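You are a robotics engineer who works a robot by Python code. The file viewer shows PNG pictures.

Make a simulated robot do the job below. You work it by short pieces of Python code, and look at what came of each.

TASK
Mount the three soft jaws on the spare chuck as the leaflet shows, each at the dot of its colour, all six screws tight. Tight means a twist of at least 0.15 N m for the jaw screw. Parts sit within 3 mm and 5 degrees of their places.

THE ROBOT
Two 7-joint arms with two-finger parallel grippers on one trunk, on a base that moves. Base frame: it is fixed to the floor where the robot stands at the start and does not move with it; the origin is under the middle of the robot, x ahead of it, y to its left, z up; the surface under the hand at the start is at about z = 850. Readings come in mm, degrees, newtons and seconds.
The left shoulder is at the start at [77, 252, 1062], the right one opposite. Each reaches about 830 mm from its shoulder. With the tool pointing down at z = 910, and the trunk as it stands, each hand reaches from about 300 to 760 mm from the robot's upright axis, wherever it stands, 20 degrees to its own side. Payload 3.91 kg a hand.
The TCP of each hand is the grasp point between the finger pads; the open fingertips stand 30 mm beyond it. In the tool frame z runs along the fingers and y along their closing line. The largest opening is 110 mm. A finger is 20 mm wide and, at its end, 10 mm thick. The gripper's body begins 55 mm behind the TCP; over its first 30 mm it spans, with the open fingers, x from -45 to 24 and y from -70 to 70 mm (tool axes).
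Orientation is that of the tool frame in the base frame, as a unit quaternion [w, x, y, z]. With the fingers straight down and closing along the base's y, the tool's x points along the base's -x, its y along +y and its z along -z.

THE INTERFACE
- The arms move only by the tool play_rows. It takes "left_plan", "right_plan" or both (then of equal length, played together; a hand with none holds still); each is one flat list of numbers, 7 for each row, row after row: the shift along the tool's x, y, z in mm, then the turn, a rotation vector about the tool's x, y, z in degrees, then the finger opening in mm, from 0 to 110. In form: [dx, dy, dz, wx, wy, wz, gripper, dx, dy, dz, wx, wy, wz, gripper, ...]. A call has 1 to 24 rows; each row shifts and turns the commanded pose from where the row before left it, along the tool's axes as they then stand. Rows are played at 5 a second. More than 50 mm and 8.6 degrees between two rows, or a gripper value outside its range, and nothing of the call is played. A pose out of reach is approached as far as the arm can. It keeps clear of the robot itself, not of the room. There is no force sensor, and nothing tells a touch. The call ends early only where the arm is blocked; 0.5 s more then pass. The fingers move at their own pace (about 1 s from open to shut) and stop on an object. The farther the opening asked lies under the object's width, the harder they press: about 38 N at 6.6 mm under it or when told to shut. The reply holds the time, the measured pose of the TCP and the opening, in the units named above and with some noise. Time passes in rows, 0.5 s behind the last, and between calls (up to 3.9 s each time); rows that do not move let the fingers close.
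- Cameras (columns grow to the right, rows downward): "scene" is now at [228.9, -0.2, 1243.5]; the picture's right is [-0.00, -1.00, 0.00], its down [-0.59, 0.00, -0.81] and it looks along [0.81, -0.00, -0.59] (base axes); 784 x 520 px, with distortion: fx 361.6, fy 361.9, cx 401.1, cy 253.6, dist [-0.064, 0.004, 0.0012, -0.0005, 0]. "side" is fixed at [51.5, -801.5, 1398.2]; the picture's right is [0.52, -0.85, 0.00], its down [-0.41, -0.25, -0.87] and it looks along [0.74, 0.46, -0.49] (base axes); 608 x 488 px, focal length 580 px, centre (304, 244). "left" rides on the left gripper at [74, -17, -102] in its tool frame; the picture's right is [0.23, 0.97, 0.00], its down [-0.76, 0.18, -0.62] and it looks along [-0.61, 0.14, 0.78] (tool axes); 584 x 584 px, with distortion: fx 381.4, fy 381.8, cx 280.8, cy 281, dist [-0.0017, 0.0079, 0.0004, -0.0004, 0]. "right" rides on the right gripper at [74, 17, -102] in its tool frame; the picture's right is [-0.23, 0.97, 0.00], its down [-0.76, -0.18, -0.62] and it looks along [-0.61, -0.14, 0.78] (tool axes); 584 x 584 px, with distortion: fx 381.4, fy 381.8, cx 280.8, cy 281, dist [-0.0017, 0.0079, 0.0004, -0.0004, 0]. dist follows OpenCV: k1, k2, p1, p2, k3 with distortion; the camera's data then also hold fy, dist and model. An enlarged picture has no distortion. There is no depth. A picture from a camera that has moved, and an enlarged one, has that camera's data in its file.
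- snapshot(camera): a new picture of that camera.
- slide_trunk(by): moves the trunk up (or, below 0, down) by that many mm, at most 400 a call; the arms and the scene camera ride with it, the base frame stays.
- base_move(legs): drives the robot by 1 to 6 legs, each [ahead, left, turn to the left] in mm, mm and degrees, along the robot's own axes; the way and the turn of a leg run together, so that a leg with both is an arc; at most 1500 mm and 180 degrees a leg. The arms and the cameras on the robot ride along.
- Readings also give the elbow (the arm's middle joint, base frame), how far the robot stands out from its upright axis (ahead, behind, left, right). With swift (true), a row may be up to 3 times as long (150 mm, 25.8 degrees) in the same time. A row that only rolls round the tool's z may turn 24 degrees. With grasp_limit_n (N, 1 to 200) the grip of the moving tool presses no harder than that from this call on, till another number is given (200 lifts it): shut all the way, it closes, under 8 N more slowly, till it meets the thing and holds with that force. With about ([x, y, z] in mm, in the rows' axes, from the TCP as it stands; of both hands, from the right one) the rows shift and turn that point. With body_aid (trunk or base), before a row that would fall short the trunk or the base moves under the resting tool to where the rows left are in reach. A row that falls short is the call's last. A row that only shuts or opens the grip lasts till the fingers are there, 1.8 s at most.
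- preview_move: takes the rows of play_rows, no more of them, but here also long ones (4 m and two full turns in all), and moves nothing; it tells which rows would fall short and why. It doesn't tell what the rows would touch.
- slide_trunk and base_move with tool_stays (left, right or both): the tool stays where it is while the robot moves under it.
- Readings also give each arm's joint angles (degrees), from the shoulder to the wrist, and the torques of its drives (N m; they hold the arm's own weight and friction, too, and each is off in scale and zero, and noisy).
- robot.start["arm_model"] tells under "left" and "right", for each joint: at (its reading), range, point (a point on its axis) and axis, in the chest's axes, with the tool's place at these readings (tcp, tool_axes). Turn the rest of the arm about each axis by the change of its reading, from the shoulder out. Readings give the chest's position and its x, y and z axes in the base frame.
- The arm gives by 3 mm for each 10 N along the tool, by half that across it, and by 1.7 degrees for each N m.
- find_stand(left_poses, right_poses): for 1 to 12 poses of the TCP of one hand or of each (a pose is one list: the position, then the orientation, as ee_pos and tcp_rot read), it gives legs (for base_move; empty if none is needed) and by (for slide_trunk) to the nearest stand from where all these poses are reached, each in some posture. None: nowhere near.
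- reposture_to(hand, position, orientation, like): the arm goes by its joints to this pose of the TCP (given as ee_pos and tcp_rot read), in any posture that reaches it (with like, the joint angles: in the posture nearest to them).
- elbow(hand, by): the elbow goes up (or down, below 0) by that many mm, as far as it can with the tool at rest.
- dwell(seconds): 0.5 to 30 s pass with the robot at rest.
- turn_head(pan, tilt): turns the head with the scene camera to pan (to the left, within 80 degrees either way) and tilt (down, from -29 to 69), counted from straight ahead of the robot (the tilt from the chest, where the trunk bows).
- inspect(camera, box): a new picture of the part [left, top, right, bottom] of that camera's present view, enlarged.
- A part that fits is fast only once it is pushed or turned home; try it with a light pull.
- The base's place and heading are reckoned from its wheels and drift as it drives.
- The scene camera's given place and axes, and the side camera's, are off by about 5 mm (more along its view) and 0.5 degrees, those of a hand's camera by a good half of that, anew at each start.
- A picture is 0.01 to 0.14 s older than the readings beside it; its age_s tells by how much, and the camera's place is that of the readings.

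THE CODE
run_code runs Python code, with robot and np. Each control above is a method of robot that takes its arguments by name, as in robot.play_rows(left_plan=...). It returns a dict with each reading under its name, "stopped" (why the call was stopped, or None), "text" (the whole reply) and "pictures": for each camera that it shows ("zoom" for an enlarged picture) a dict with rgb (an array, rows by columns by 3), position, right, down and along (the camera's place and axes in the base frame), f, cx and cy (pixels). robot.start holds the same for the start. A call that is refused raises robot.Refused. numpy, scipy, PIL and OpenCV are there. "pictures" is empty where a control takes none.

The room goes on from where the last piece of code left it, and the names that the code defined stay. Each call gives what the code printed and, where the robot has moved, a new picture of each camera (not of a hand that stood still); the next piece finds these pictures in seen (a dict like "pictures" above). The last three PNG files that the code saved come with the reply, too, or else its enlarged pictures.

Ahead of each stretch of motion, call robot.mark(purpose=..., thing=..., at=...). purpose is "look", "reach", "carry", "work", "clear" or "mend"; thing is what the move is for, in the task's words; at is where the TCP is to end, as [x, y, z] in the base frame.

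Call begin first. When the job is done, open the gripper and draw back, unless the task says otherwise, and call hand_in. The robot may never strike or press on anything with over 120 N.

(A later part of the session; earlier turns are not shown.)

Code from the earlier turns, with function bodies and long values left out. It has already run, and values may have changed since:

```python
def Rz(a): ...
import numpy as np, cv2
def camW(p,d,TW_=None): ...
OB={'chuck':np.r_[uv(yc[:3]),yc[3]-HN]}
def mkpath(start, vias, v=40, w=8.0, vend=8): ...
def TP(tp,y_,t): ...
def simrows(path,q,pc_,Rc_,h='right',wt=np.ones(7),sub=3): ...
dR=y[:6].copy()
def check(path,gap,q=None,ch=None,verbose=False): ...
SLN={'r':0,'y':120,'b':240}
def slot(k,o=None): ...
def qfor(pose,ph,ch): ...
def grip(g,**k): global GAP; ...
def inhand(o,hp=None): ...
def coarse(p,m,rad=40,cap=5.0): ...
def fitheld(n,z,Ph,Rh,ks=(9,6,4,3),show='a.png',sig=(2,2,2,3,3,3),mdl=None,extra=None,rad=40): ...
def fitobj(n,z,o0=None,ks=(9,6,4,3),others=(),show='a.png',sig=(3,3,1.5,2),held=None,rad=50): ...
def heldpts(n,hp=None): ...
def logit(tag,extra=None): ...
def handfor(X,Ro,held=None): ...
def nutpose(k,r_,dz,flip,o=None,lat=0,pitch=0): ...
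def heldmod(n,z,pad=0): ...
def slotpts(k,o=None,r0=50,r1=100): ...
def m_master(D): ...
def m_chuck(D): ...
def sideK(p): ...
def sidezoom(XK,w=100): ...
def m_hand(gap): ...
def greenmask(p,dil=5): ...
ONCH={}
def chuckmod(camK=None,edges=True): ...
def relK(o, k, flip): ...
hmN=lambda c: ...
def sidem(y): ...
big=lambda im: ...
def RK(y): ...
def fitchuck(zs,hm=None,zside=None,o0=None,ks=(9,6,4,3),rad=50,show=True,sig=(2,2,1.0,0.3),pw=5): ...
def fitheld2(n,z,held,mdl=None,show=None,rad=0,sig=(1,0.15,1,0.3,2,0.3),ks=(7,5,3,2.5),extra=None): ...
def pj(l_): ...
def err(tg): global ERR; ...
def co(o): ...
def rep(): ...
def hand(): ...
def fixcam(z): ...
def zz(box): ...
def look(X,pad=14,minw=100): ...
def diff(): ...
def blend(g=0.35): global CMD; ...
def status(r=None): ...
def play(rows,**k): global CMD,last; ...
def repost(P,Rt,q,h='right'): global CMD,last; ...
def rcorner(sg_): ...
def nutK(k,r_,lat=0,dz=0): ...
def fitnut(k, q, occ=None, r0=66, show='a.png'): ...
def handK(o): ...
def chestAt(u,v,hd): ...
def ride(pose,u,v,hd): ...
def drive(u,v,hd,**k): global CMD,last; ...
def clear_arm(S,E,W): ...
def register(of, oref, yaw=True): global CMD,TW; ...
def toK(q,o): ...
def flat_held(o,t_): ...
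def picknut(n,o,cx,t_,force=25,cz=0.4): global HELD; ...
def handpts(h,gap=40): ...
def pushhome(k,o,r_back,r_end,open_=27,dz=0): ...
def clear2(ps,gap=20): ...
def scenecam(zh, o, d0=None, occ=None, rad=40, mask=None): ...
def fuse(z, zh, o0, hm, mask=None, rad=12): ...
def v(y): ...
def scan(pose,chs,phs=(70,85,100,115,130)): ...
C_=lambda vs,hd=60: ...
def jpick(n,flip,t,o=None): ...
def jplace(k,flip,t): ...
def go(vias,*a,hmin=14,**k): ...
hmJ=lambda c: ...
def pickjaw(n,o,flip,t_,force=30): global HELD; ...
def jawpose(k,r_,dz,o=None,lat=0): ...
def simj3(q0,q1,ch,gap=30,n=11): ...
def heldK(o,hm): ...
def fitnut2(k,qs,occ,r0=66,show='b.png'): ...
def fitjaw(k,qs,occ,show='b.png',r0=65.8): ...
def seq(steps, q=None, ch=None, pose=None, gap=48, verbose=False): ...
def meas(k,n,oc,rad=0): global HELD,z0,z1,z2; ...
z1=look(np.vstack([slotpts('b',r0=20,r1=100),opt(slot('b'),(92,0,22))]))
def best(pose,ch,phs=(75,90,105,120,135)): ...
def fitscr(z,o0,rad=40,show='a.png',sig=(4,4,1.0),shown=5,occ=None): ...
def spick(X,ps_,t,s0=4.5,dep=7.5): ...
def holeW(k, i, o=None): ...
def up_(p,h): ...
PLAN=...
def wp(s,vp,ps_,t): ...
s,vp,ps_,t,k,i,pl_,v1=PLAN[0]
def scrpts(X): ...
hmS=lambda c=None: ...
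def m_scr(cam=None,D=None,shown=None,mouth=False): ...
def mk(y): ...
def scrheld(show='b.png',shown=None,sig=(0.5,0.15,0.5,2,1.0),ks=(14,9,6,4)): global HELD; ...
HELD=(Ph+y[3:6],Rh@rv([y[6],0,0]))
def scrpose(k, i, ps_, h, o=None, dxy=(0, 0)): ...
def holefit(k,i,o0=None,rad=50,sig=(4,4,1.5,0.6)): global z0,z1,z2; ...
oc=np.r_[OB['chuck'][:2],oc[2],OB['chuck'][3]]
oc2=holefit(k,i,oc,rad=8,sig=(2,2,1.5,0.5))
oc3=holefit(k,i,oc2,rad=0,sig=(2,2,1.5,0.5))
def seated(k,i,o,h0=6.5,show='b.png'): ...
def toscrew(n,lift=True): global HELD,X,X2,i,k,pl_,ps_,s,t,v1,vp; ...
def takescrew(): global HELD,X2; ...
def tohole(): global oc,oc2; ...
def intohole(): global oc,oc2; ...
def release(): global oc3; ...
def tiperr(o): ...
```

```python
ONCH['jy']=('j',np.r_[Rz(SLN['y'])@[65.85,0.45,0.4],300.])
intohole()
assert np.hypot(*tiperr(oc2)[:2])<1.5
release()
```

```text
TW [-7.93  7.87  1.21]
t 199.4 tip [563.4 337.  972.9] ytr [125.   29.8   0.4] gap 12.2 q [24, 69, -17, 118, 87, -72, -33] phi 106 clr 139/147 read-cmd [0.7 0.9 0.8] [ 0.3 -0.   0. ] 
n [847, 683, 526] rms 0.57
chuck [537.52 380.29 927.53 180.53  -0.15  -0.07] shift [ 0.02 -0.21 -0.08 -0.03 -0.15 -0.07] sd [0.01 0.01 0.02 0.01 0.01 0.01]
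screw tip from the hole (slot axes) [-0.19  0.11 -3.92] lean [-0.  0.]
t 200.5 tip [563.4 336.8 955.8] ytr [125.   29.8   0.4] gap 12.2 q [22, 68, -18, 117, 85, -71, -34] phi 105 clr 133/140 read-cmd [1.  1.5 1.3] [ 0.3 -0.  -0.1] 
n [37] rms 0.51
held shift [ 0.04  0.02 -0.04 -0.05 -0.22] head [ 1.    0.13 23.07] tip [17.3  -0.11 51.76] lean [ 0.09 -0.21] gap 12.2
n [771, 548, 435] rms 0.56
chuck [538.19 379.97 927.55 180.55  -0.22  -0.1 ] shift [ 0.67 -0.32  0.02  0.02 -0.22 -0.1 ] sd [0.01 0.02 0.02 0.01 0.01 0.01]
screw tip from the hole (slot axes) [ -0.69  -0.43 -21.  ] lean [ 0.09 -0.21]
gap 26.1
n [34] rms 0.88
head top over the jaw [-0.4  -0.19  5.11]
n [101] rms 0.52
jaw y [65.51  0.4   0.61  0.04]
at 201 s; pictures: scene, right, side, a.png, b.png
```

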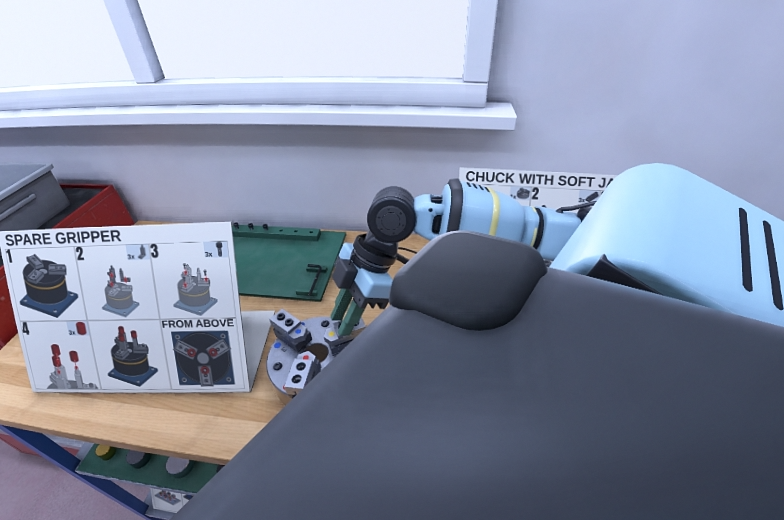

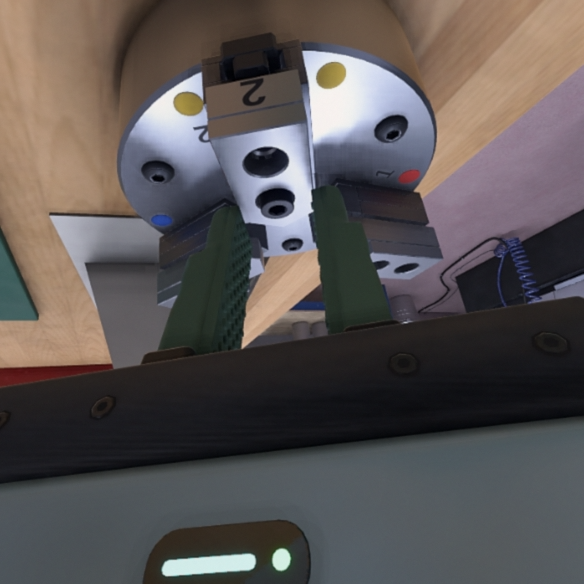

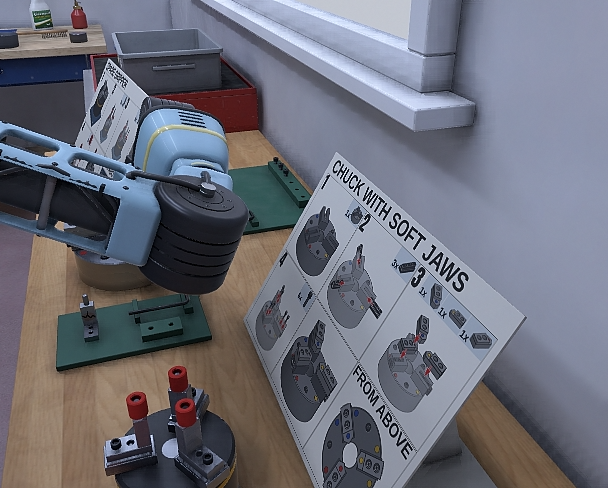

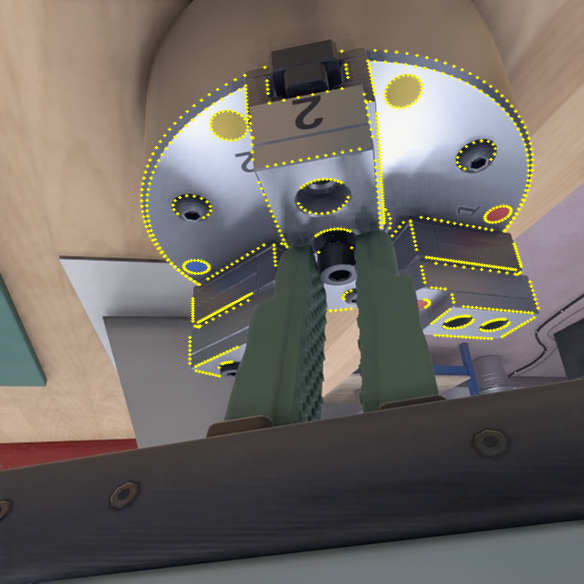

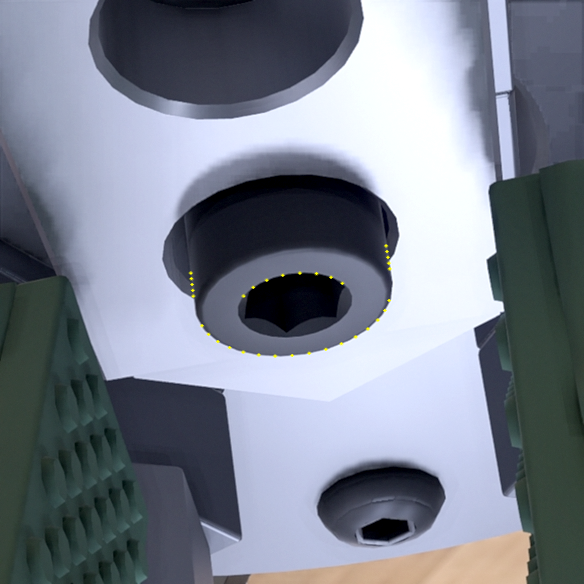

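```python
toscrew(3)
```

```text
plan: rows 14 margin 24 arm 75 hand 95 lowest 1027 tip 140 err -0.0 q end [35, 63, -17, 94, 49, -77, 34] phi 115
t 204.4 tip [825.  327.1 980.2] ytr [38.  30.   0.1] gap 26.1 q [35, 63, -16, 94, 49, -77, 34] phi 115 clr 76/94 read-cmd [ 0.1 -1.   0.4] [ 0.1  0.1 -0.1] 
ride clearance [ 63.  66. 142. 980.]
base [ 98.36 389.28] 60.5 None
t 206.5 tip [831.  562.  980.4] ytr [38.1 30.   0.1] gap 26.1 q [35, 62, -17, 94, 49, -77, 34] phi 115 clr 58/66 read-cmd [-0.3  4.6  0.3] [-0.1  0.   0.1] 
plan: rows 7 margin 38 arm 35 hand 40 lowest 967 tip 50 err -0.0 q end [59, 42, -27, 50, 36, -65, 23] phi 131
t 208.4 tip [922.5 642.8 910.4] ytr [30.1 29.9 -0. ] gap 26.1 q [61, 40, -27, 47, 35, -65, 22] phi 132 clr 30/40 read-cmd [-0.6  2.9 -0.6] [-0.1  0.1  0.2] 
n [52] rms 0.51
screw [919.86 637.15 893.9 ] shift [ 0.86 -1.85  0.2 ] sd [0.1  0.04 0.08]
at 208 s; pictures: scene, right, left, side, a.png
```

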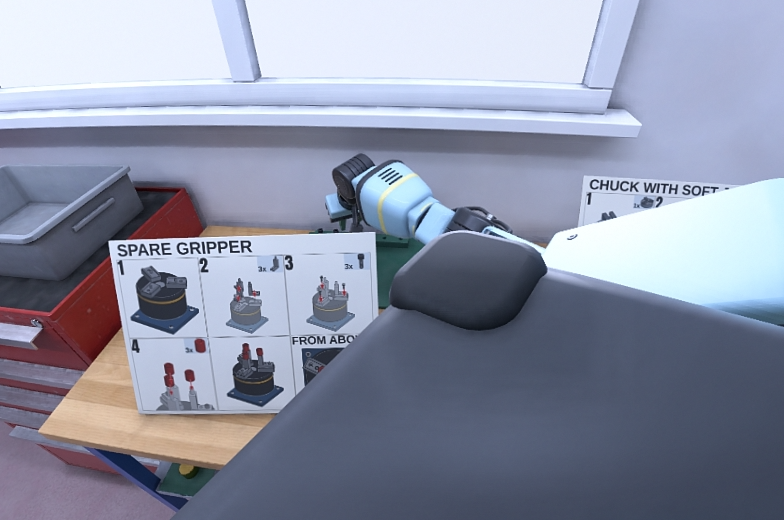

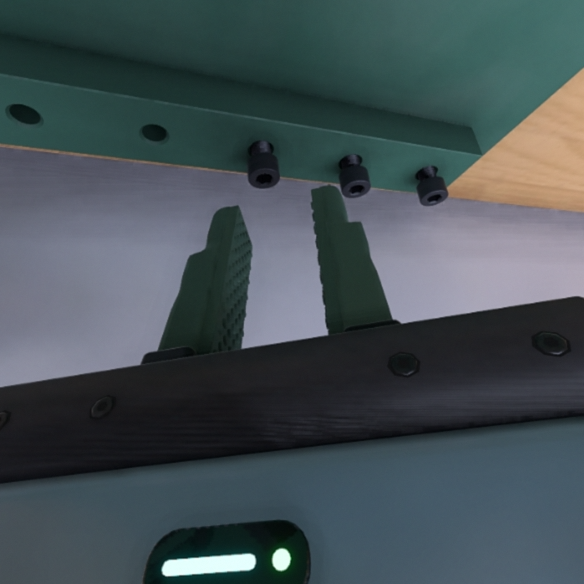

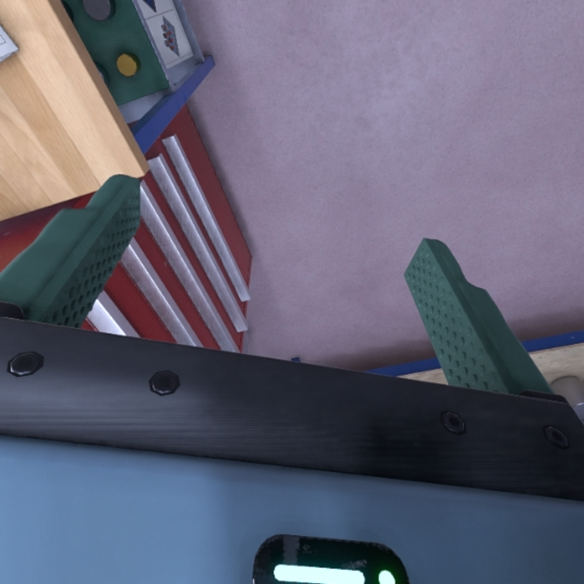

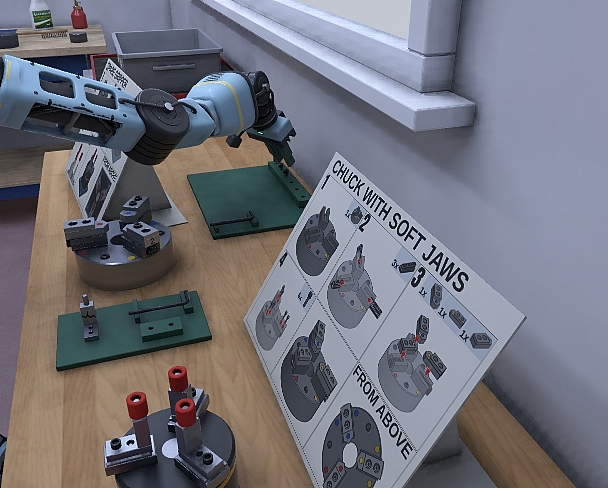

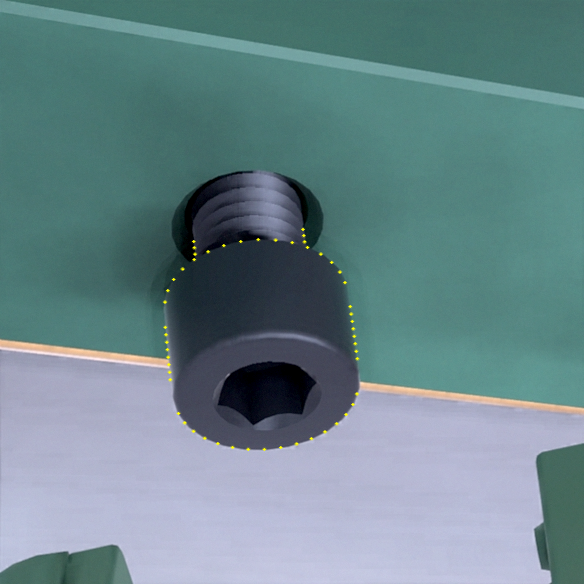

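```python
takescrew()
assert abs(HELD[0][2]-23.8)<1.6
tohole()
```

```text
t 209.7 tip [923.8 639.4 889. ] ytr [30. 30.  0.] gap 26.1 q [60, 40, -27, 44, 35, -62, 21] phi 132 clr 31/40 read-cmd [-0.   1.4 -0. ] [-0.1  0.  -0.2] 
n [51] rms 0.71
screw [919.44 637.98 892.63] shift [-0.42  0.83 -1.27] sd [0.14 0.06 0.1 ]
head top in hand [ 2.03  0.93 24.63] wanted [ 1.45  0.   23.5 ]
t 210.2 tip [923.3 640.2 887.7] ytr [30. 30.  0.] gap 26.1 q [60, 39, -27, 44, 35, -62, 21] phi 132 clr 31/40 read-cmd [-0.2  2.4  0. ] [-0.1  0.2 -0.2] 
gap 12.6
n [40] rms 0.53
held shift [ 0.05  0.05  0.01 -0.15 -0.22] head [ 1.5   0.05 23.51] tip [17.89 -0.03 52.15] lean [-0.26  0.02] gap 12.6
t 213.4 tip [923.3 640.2 914.7] ytr [30. 30.  0.] gap 12.4 q [61, 41, -26, 48, 35, -66, 22] phi 132 clr 32/40 read-cmd [-0.3  2.4  0.8] [-0.2  0.1 -0.2] 
n [93] rms 0.33
held shift [ 0.01  0.06 -0.02 -0.35  0.05] head [ 1.5   0.11 23.5 ] tip [17.92 -0.18 52.12] lean [-0.39  0.35] gap 12.4
plan: rows 6 margin 36 arm 39 hand 47 lowest 977 tip 59 err -0.0 q end [33, 62, -15, 96, 48, -78, 35] phi 115
t 215.1 tip [825.5 565.7 980. ] ytr [38.1 29.9 -0. ] gap 12.4 q [35, 62, -16, 95, 48, -78, 35] phi 115 clr 54/60 read-cmd [0.9 1.4 0. ] [-0.1  0.1  0.1] 
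ride clearance [ 55.  60. 147. 980.]
base [ 97.56 159.11] 60.5 None
t 217.2 tip [825.6 335.6 980.2] ytr [38.1 29.9 -0. ] gap 12.4 q [35, 62, -16, 95, 48, -78, 35] phi 115 clr 75/98 read-cmd [2.1 1.1 0.4] [-0.  -0.   0.1] 
plan: rows 14 margin 21 arm 79 hand 100 lowest 1039 tip 141 err -0.0 q end [14, 76, -9, 121, 93, -68, -35] phi 99
t 220.4 tip [575.5 319.2 987.9] ytr [125.   29.9   0.5] gap 12.4 q [15, 75, -9, 120, 92, -70, -35] phi 100 clr 138/137 read-cmd [2.  1.5 0.8] [0.1 0.1 0.1] 
n [93] rms 0.43
held shift [ 0.02  0.02 -0.1  -0.02 -0.11] head [ 1.53  0.13 23.4 ] tip [17.89 -0.17 52.05] lean [ 0.08 -0.15] gap 12.4
n [818, 773, 408] rms 0.56
chuck [539.68 382.48 928.05 180.56  -0.08  -0.16] shift [ 2.18  1.98 -0.45 -0.   -0.08 -0.16] sd [0.01 0.02 0.02 0.01 0.01 0.01]
screw tip from the hole (slot axes) [ 0.38 -1.54  9.97] lean [ 0.08 -0.15]
at 220 s; pictures: scene, right, left, side, b.png, a.png
```

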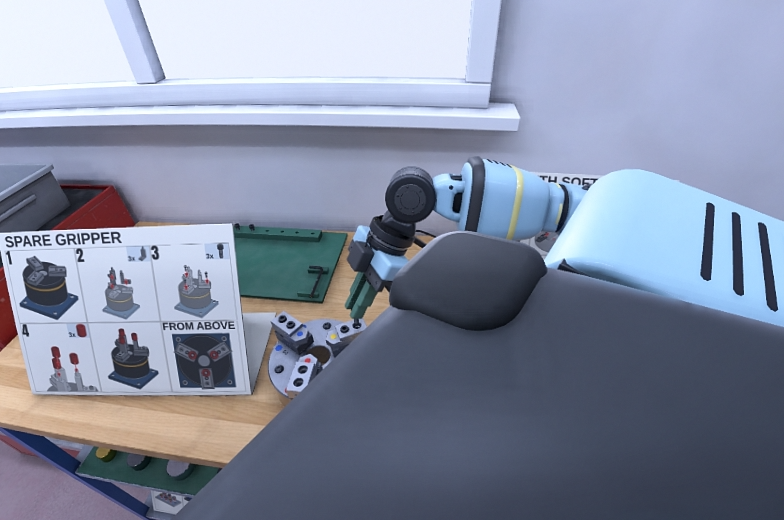

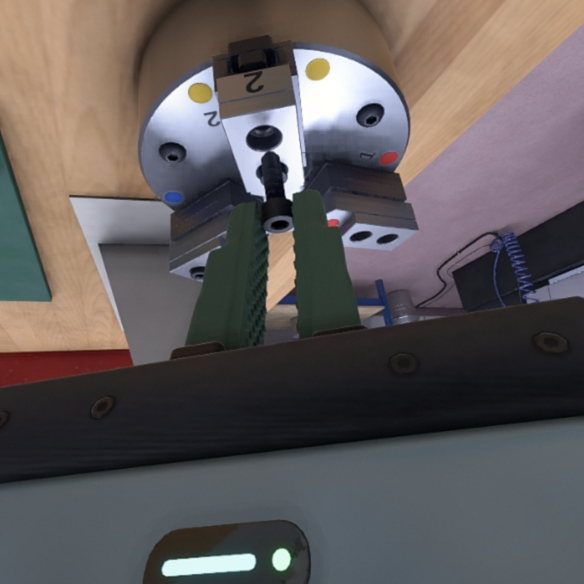

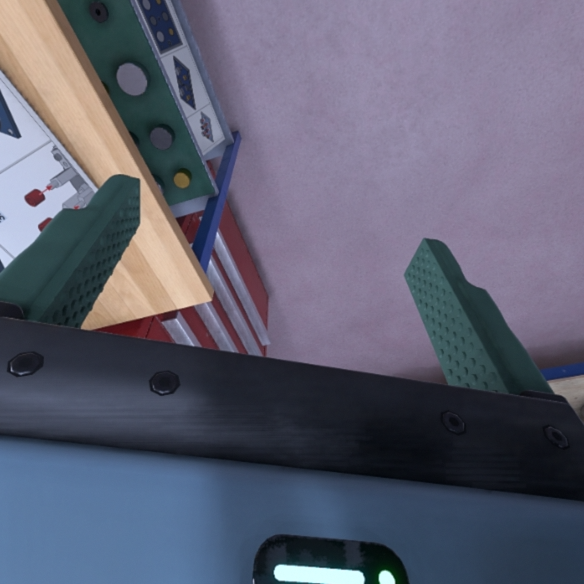

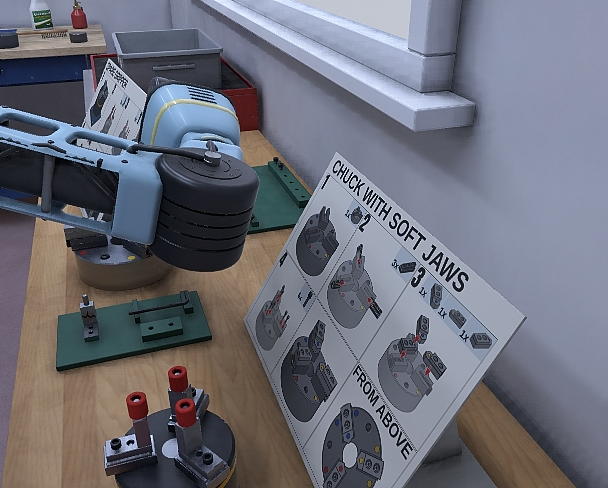

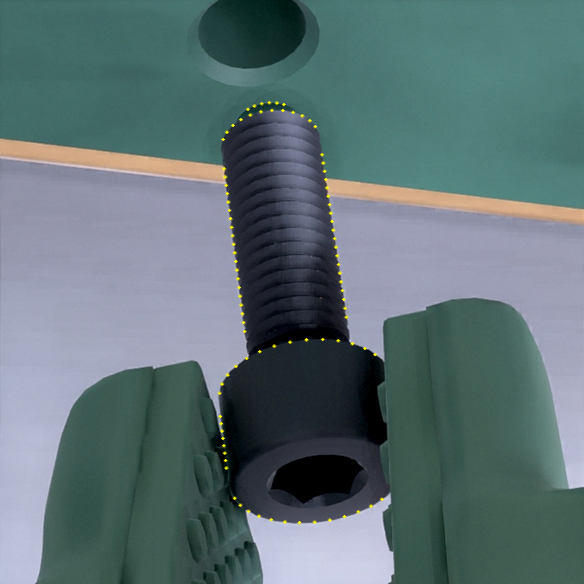

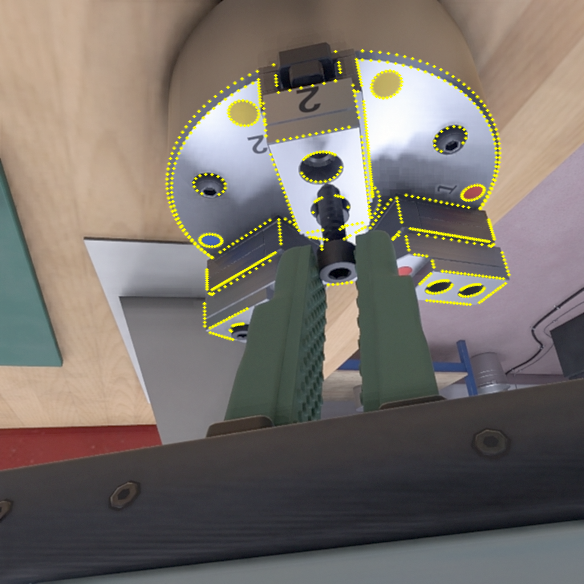

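```python
intohole()
assert np.hypot(*tiperr(oc2)[:2])<1.5
release()
# the last two trips, in simulation
for s_,vp_,p_,t_ in (('s1',450,42,30),('s1',460,42,32),('s0',510,48,33),('s0',520,50,35),('s0',520,55,36)):
    w=wp(s_,vp_,p_,t_);ch=chestAt(97,vp_,60);pk=spick(OB[s_],p_,t_);print(s_,vp_,p_,t_)
    for ph in (112,100): check(mkpath(w,[up_(pk,22),pk,up_(pk,27)],30,8,8),26,qfor(w,ph,ch),ch)
```

```text
TW [-5.8   9.9   1.21]
t 221.4 tip [574.4 318.4 973.9] ytr [125.   29.7   0.5] gap 12.4 q [15, 74, -10, 119, 91, -69, -36] phi 100 clr 134/131 read-cmd [ 3.3  0.3 -0.5] [0.3 0.2 0.2] 
n [747, 646, 352] rms 0.56
chuck [536.91 380.85 927.38 180.59  -0.14  -0.19] shift [-0.59  0.35 -0.67  0.03 -0.14 -0.19] sd [0.01 0.02 0.02 0.01 0.01 0.01]
screw tip from the hole (slot axes) [ 0.6   0.29 -3.33] lean [-0.  0.]
t 222.5 tip [573.8 318.7 956.2] ytr [125.   29.7   0.5] gap 12.4 q [14, 72, -12, 119, 89, -68, -37] phi 100 clr 127/124 read-cmd [ 3.5 -0.  -0.1] [0.1 0.2 0.2] 
n [38] rms 0.59
held shift [ 0.05  0.01 -0.06 -0.08 -0.21] head [ 1.57  0.13 23.33] tip [17.83 -0.21 52.05] lean [ 0.06 -0.21] gap 12.4
n [663, 485, 308] rms 0.54
chuck [537.54 381.38 927.63 180.57  -0.17  -0.17] shift [ 0.63  0.53  0.25 -0.01 -0.17 -0.17] sd [0.01 0.02 0.02 0.01 0.01 0.01]
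screw tip from the hole (slot axes) [  0.09  -0.76 -21.22] lean [ 0.06 -0.21]
gap 26.5
n [34] rms 1.24
head top over the jaw [-0.53 -0.25  5.4 ]
n [81] rms 0.66
jaw y [65.39 -0.    0.65  0.83]
s1 450 42 30
plan: rows 9 margin 41 arm 25 hand 25 lowest 946 tip 50 err -0.0 q end [59, 46, -26, 53, 46, -65, 8] phi 128
plan: rows 9 margin 47 arm 25 hand 25 lowest 946 tip 50 err -0.0 q end [62, 50, -38, 53, 53, -61, 11] phi 118
s1 460 42 32
plan: rows 9 margin 43 arm 30 hand 30 lowest 941 tip 50 err -0.0 q end [54, 47, -22, 57, 45, -64, 8] phi 129
plan: rows 9 margin 48 arm 30 hand 30 lowest 941 tip 50 err -0.0 q end [57, 51, -32, 57, 51, -61, 12] phi 120
s0 510 48 33
plan: rows 9 margin 45 arm 14 hand 26 lowest 939 tip 51 err -0.0 q end [52, 48, -19, 58, 49, -63, 0] phi 129
plan: rows 9 margin 49 arm 20 hand 26 lowest 939 tip 51 err -0.0 q end [54, 51, -26, 58, 54, -60, 2] phi 122
s0 520 50 35
plan: rows 9 margin 48 arm 20 hand 26 lowest 934 tip 51 err -0.0 q end [48, 50, -16, 61, 51, -61, -3] phi 128
plan: rows 9 margin 49 arm 23 hand 26 lowest 934 tip 51 err -0.0 q end [49, 52, -21, 61, 54, -59, -1] phi 123
s0 520 55 36
plan: rows 9 margin 49 arm 23 hand 22 lowest 931 tip 51 err -0.0 q end [47, 50, -15, 60, 55, -60, -10] phi 128
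plan: rows 9 margin 50 arm 24 hand 22 lowest 931 tip 51 err -0.0 q end [48, 53, -20, 60, 59, -58, -9] phi 123
at 223 s; pictures: scene, right, side, a.png, b.png
```

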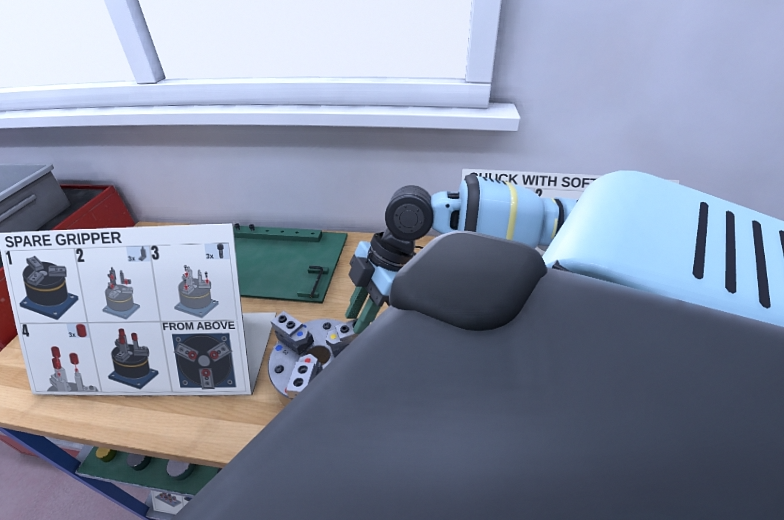

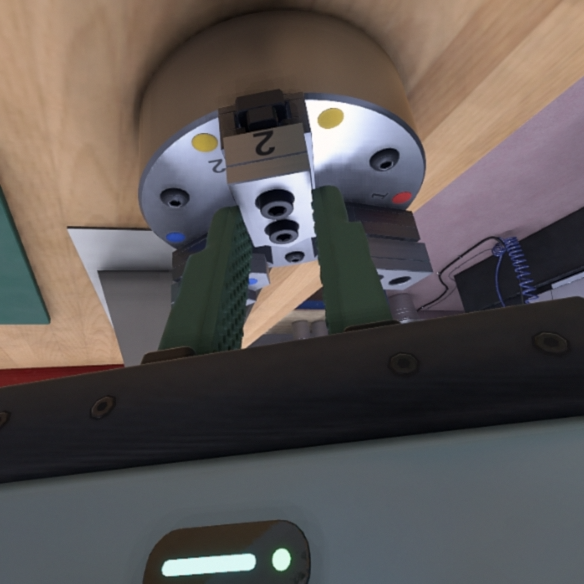

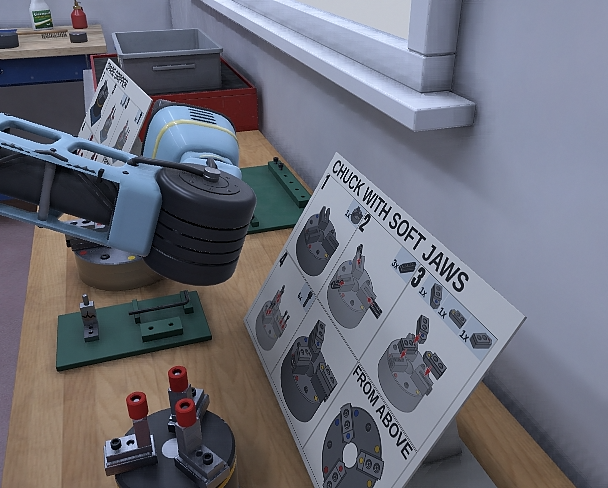

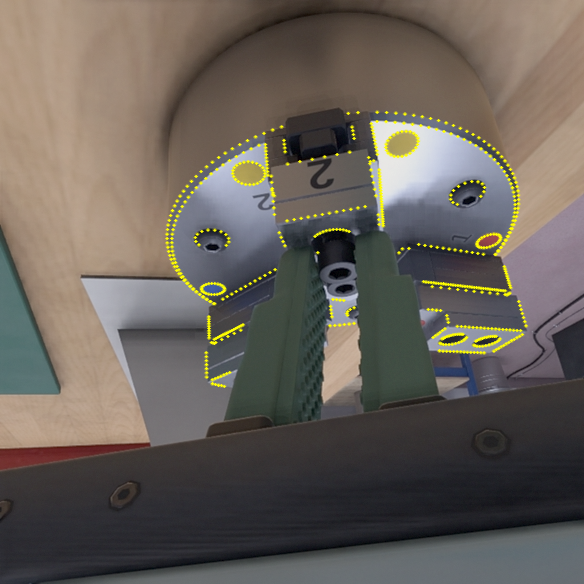

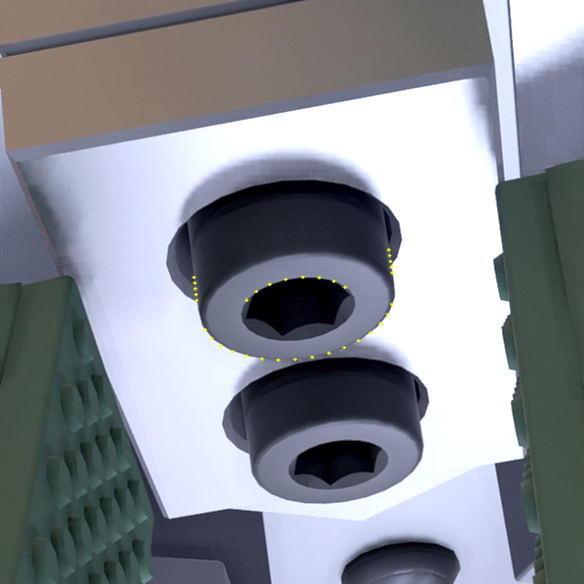

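```python
PLAN[4]=('s1',460,42,32,'r',1,155,220);PLAN[5]=('s0',520,52,35,'r',0,155,220)
toscrew(4)
```

```text
plan: rows 12 margin 22 arm 60 hand 75 lowest 1028 tip 143 err -0.0 q end [25, 68, -10, 97, 58, -68, 22] phi 109
t 226.0 tip [825.5 318.2 979.6] ytr [50. 32.  0.] gap 26.5 q [26, 68, -11, 96, 58, -68, 22] phi 109 clr 60/75 read-cmd [ 0.9  0.6 -0.8] [ 0.   0.1 -0. ] 
ride clearance [ 46.  76. 145. 979.]
base [ 97.5  460.59] 60.7 None
t 228.4 tip [826.9 623.  979.4] ytr [50.1 31.9  0. ] gap 26.5 q [26, 68, -11, 96, 58, -68, 22] phi 109 clr 41/76 read-cmd [-0.3 -3.3 -0.5] [-0.1  0.1 -0.2] 
plan: rows 6 margin 46 arm 33 hand 30 lowest 962 tip 50 err -0.0 q end [52, 48, -23, 56, 46, -62, 9] phi 127
t 230.1 tip [922.  682.5 910.7] ytr [42.  31.9  0. ] gap 26.5 q [52, 48, -23, 57, 45, -62, 9] phi 127 clr 32/31 read-cmd [-0.6 -2.7 -0.6] [-0.1  0.1  0. ] 
n [53] rms 0.60
screw [916.88 683.69 893.56] shift [-2.12  2.69 -0.14] sd [0.11 0.08 0.1 ]
at 230 s; pictures: scene, right, left, side, a.png
```

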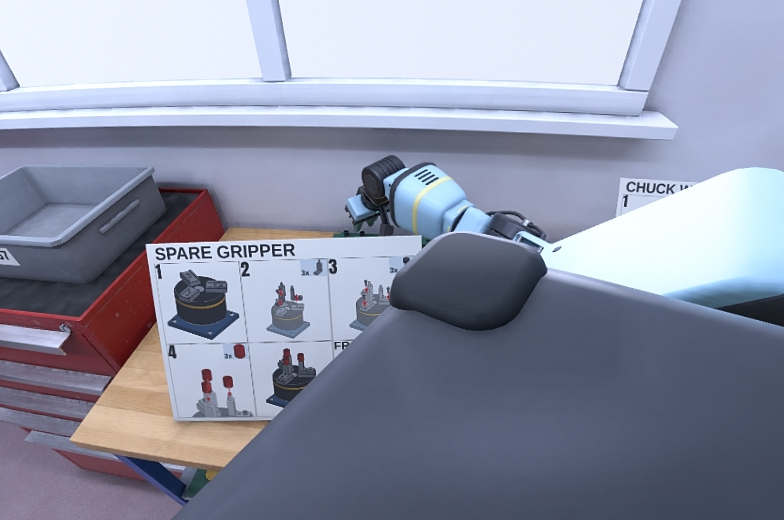

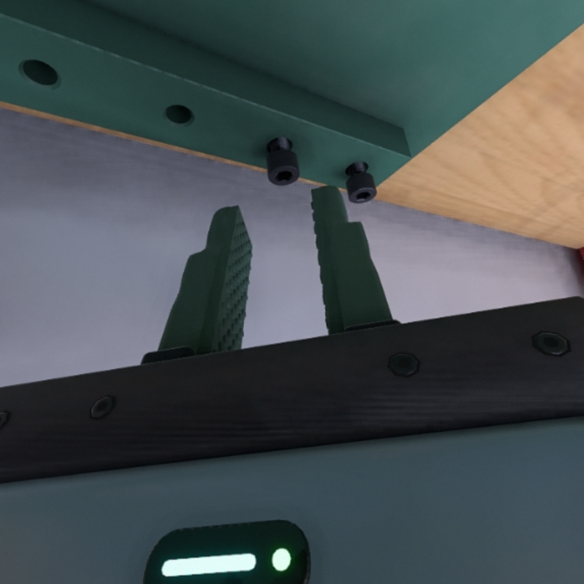

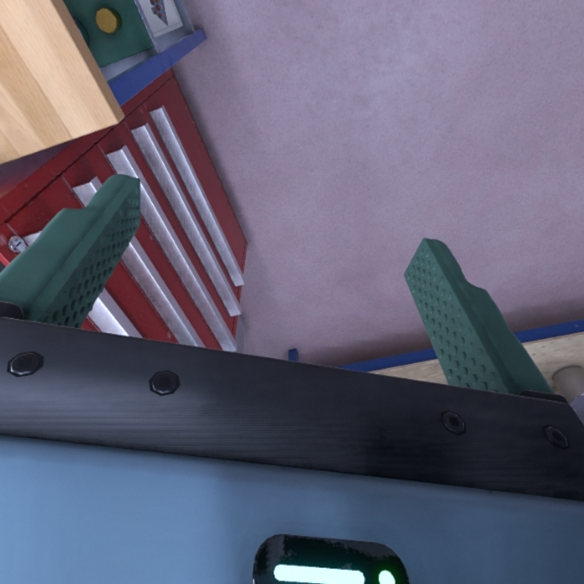

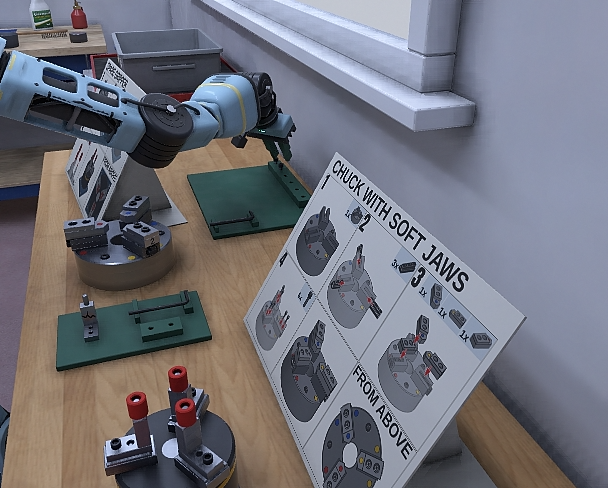

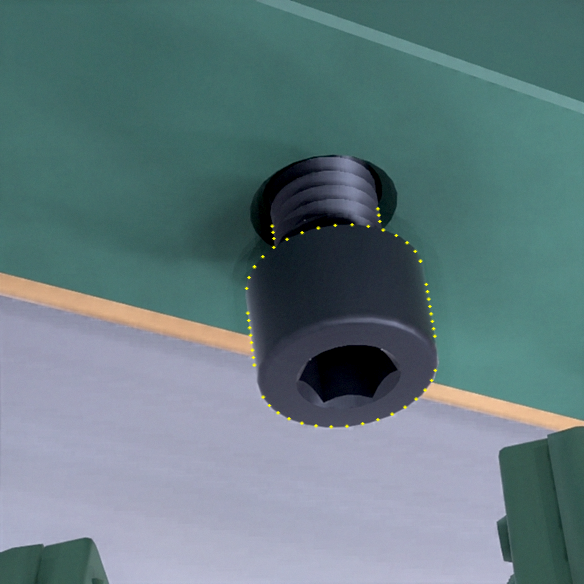

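```python
takescrew()
assert abs(HELD[0][2]-23.8)<1.6
tohole()
```

```text
t 231.1 tip [920.2 686.7 888.9] ytr [42. 32.  0.] gap 26.5 q [51, 46, -23, 54, 45, -60, 8] phi 127 clr 32/33 read-cmd [-1.6 -4.5 -1.1] [-0.1  0.1 -0.1] 
n [54] rms 0.63
screw [917.82 684.28 893.71] shift [0.94 0.58 0.16] sd [0.11 0.08 0.08]
head top in hand [ 0.33 -0.19 24.08] wanted [ 1.33 -0.   23.64]
gap 12.4
n [41] rms 0.69
held shift [ 0.43  0.01  0.04 -0.21 -0.41] head [ 0.75  0.01 24.13] tip [18.04 -0.12 52.24] lean [-0.45 -0.12] gap 12.4
t 233.9 tip [920.2 686.7 915.9] ytr [42. 32.  0.] gap 12.4 q [52, 48, -22, 58, 45, -63, 10] phi 128 clr 30/33 read-cmd [-0.8 -2.3 -0.3] [-0.1 -0.1 -0.1] 
n [93] rms 0.43
held shift [ 0.09  0.05 -0.17 -0.16  0.38] head [ 0.84  0.06 23.96] tip [18.31 -0.15 51.95] lean [-0.27  0.26] gap 12.4
plan: rows 6 margin 45 arm 31 hand 41 lowest 973 tip 62 err -0.0 q end [25, 68, -10, 96, 58, -69, 22] phi 110
t 235.5 tip [824.9 620.1 980.1] ytr [49.9 31.9 -0.1] gap 12.2 q [26, 68, -11, 97, 58, -69, 23] phi 109 clr 41/73 read-cmd [-0.2 -1.5  0.2] [-0.2  0.  -0.2] 
ride clearance [ 41.  71. 149. 981.]
base [ 98.31 219.57] 61.0 None
t 237.9 tip [823.8 383.2 979.9] ytr [50.  31.8 -0.1] gap 12.2 q [26, 68, -11, 97, 58, -69, 23] phi 109 clr 83/91 read-cmd [-2.5  1.6 -0.3] [-0.2  0.1 -0.3] 
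plan: rows 17 margin 14 arm 82 hand 91 lowest 1033 tip 112 err -0.0 q end [28, 63, -20, 128, 93, -84, -48] phi 112
t 241.6 tip [456.6 383.3 987.5] ytr [155.   32.    0.5] gap 12.2 q [30, 62, -22, 128, 92, -85, -47] phi 113 clr 131/107 read-cmd [-0.5  3.3 -0.2] [-0.2  0.  -0.1] 
n [93] rms 0.37
held shift [ 0.04  0.04 -0.11 -0.05 -0.11] head [ 0.88  0.1  23.85] tip [18.3  -0.15 51.88] lean [0.1  0.01] gap 12.2
n [328, 266, 288] rms 0.64
chuck [536.69 381.17 926.86 181.24  -0.05  -0.1 ] shift [-0.81  0.67 -1.64  0.68 -0.05 -0.1 ] sd [0.03 0.04 0.05 0.02 0.02 0.02]
screw tip from the hole (slot axes) [-0.56 -1.92 10.58] lean [0.1  0.01]
at 242 s; pictures: scene, right, left, side, b.png, a.png
```

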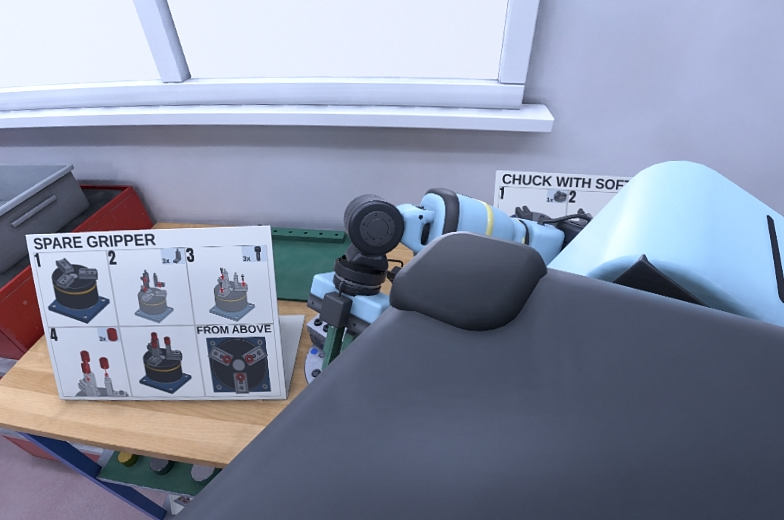

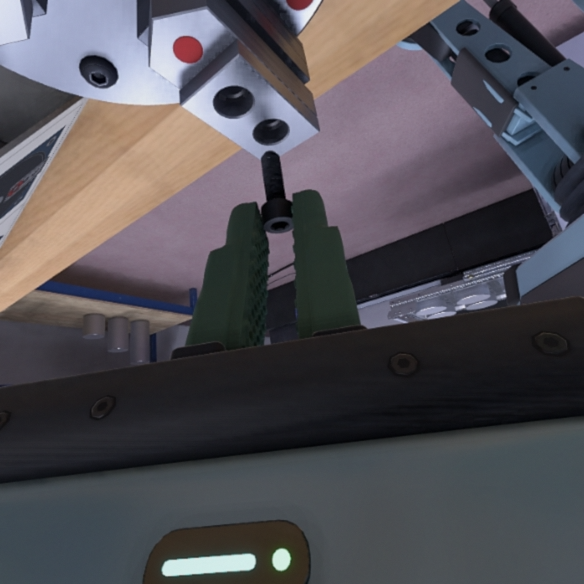

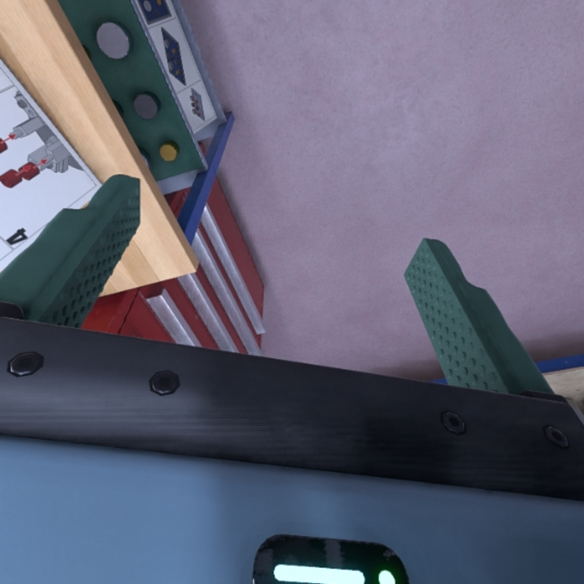

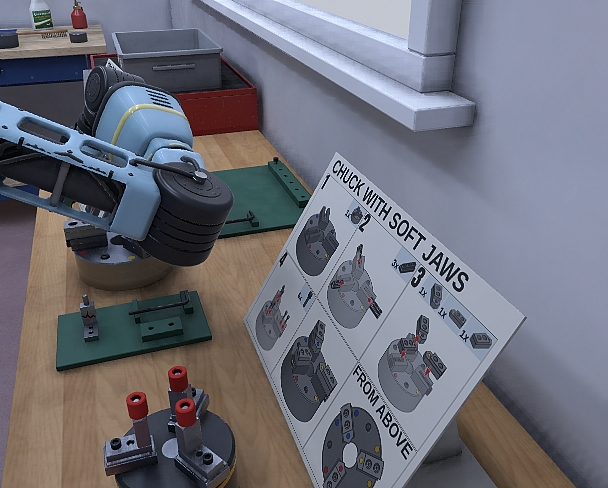

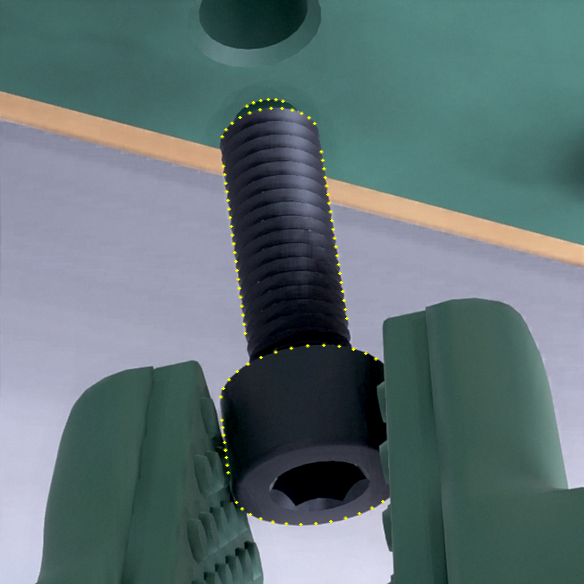

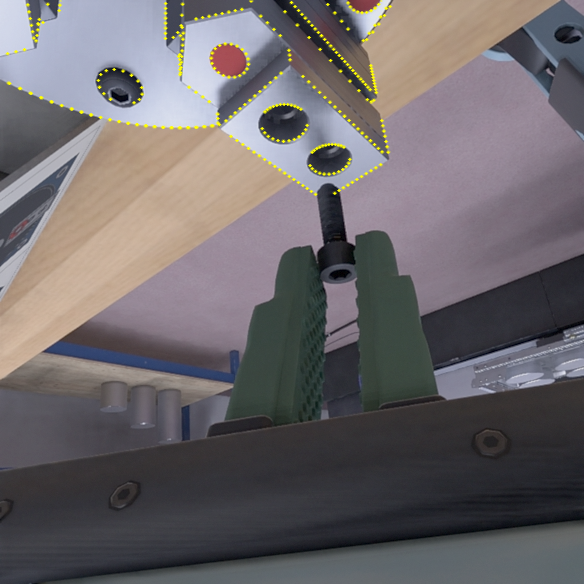

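```python
intohole()
assert np.hypot(*tiperr(oc2)[:2])<1.5
release()
```

```text
TW [-6.61 10.58  1.89]
t 242.4 tip [456.8 381.6 972.9] ytr [155.   31.9   0.4] gap 12.2 q [28, 62, -23, 127, 91, -83, -48] phi 112 clr 135/105 read-cmd [-1.9  1.7  0.6] [-0.2  0.2 -0.4] 
n [384, 296, 328] rms 0.57
chuck [537.94 381.58 926.99 180.98  -0.06  -0.11] shift [ 0.44  1.08  0.13  0.42 -0.06 -0.11] sd [0.02 0.03 0.03 0.02 0.01 0.01]
screw tip from the hole (slot axes) [ 0.45  0.51 -4.13] lean [-0.  0.]
t 243.5 tip [457.3 382.1 956. ] ytr [155.   31.9   0.4] gap 12.2 q [26, 61, -24, 126, 89, -82, -50] phi 111 clr 136/100 read-cmd [-0.4  1.3  1.1] [-0.1  0.2 -0.5] 
n [35] rms 0.49
held shift [ 0.05 -0.   -0.07 -0.08 -0.31] head [ 0.92  0.1  23.78] tip [18.19 -0.2  51.9 ] lean [ 0.25 -0.21] gap 12.2
n [382, 296, 329] rms 0.56
chuck [537.   381.9  926.83 181.1   -0.06  -0.1 ] shift [-0.94  0.32 -0.16  0.12 -0.06 -0.1 ] sd [0.02 0.03 0.03 0.02 0.01 0.01]
screw tip from the hole (slot axes) [ -0.86   0.09 -20.8 ] lean [ 0.25 -0.21]
gap 25.9
n [34] rms 0.63
head top over the jaw [0.01 0.05 4.39]
n [160] rms 0.48
jaw r [66.19 -0.21  0.29 -0.09]
at 244 s; pictures: scene, right, side, a.png, b.png
```

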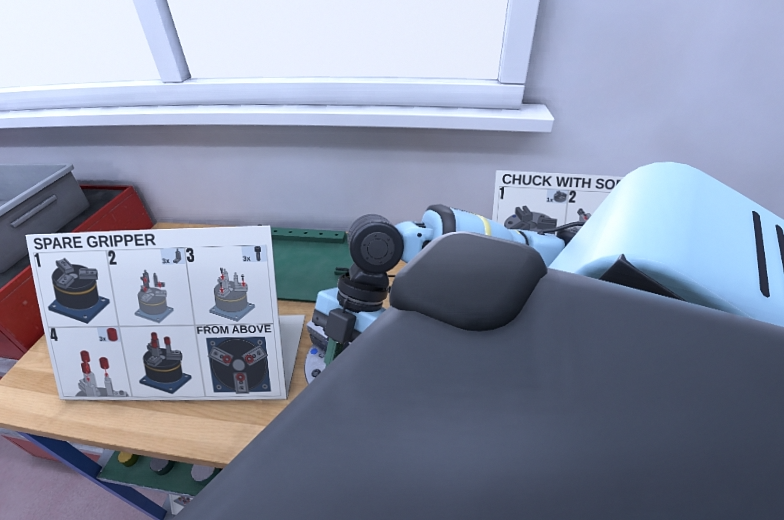

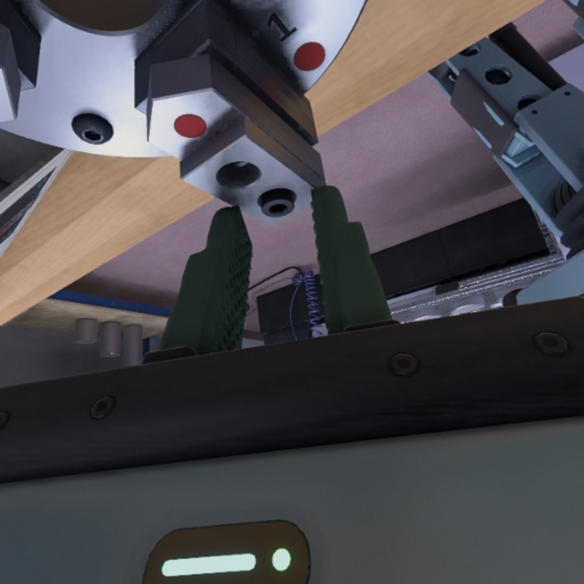

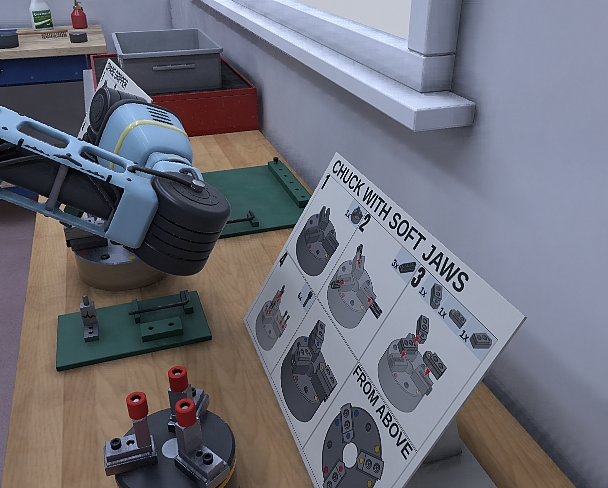

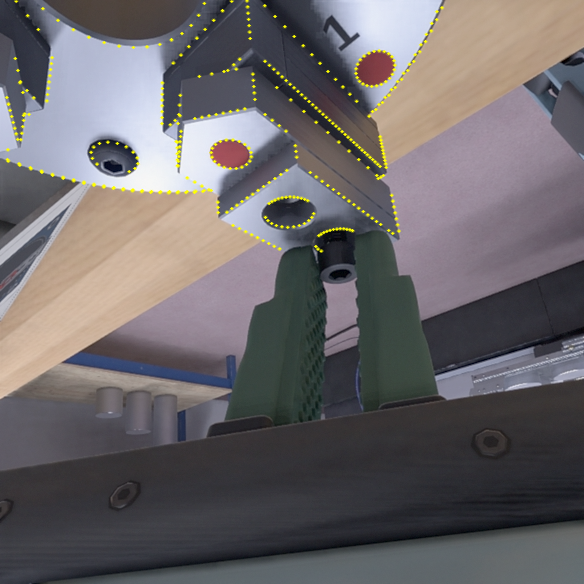

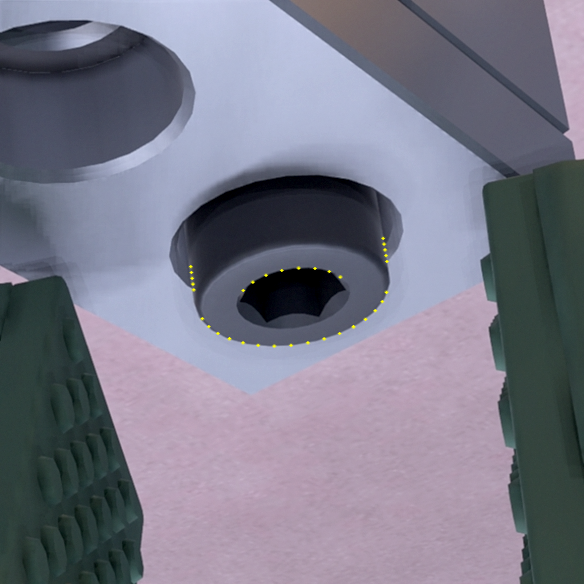

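```python
register(oc3,OB['chuck'],yaw=False)
toscrew(5)
```

```text
TW [-7.16 11.96  1.89]
plan: rows 15 margin 15 arm 63 hand 85 lowest 1022 tip 114 err -0.0 q end [14, 75, -5, 96, 70, -56, 9] phi 99
t 247.6 tip [824.1 365.1 980.2] ytr [60.  35.1  0.1] gap 25.9 q [13, 74, -4, 96, 70, -57, 9] phi 101 clr 64/86 read-cmd [-1.7 -1.1  0.3] [0.2 0.  0. ] 
ride clearance [ 39.  87. 150. 981.]
base [ 93.05 516.72] 60.2 None
t 250.0 tip [820.7 658.4 980.5] ytr [59.9 35.1  0.1] gap 25.9 q [13, 74, -4, 97, 70, -57, 9] phi 101 clr 38/88 read-cmd [1.9 4.  0.7] [0.2 0.1 0.3] 
plan: rows 7 margin 48 arm 21 hand 24 lowest 955 tip 51 err -0.0 q end [48, 52, -20, 59, 56, -58, -6] phi 124
t 251.7 tip [922.4 728.1 911.6] ytr [52.2 35.1  0.1] gap 25.9 q [49, 50, -21, 56, 56, -58, -7] phi 125 clr 16/23 read-cmd [1.2 2.8 0.4] [0.1 0.  0.3] 
n [53] rms 0.48
screw [917.69 716.86 893.61] shift [-1.31 -6.14 -0.09] sd [0.07 0.07 0.07]
at 252 s; pictures: scene, right, left, side, a.png
```

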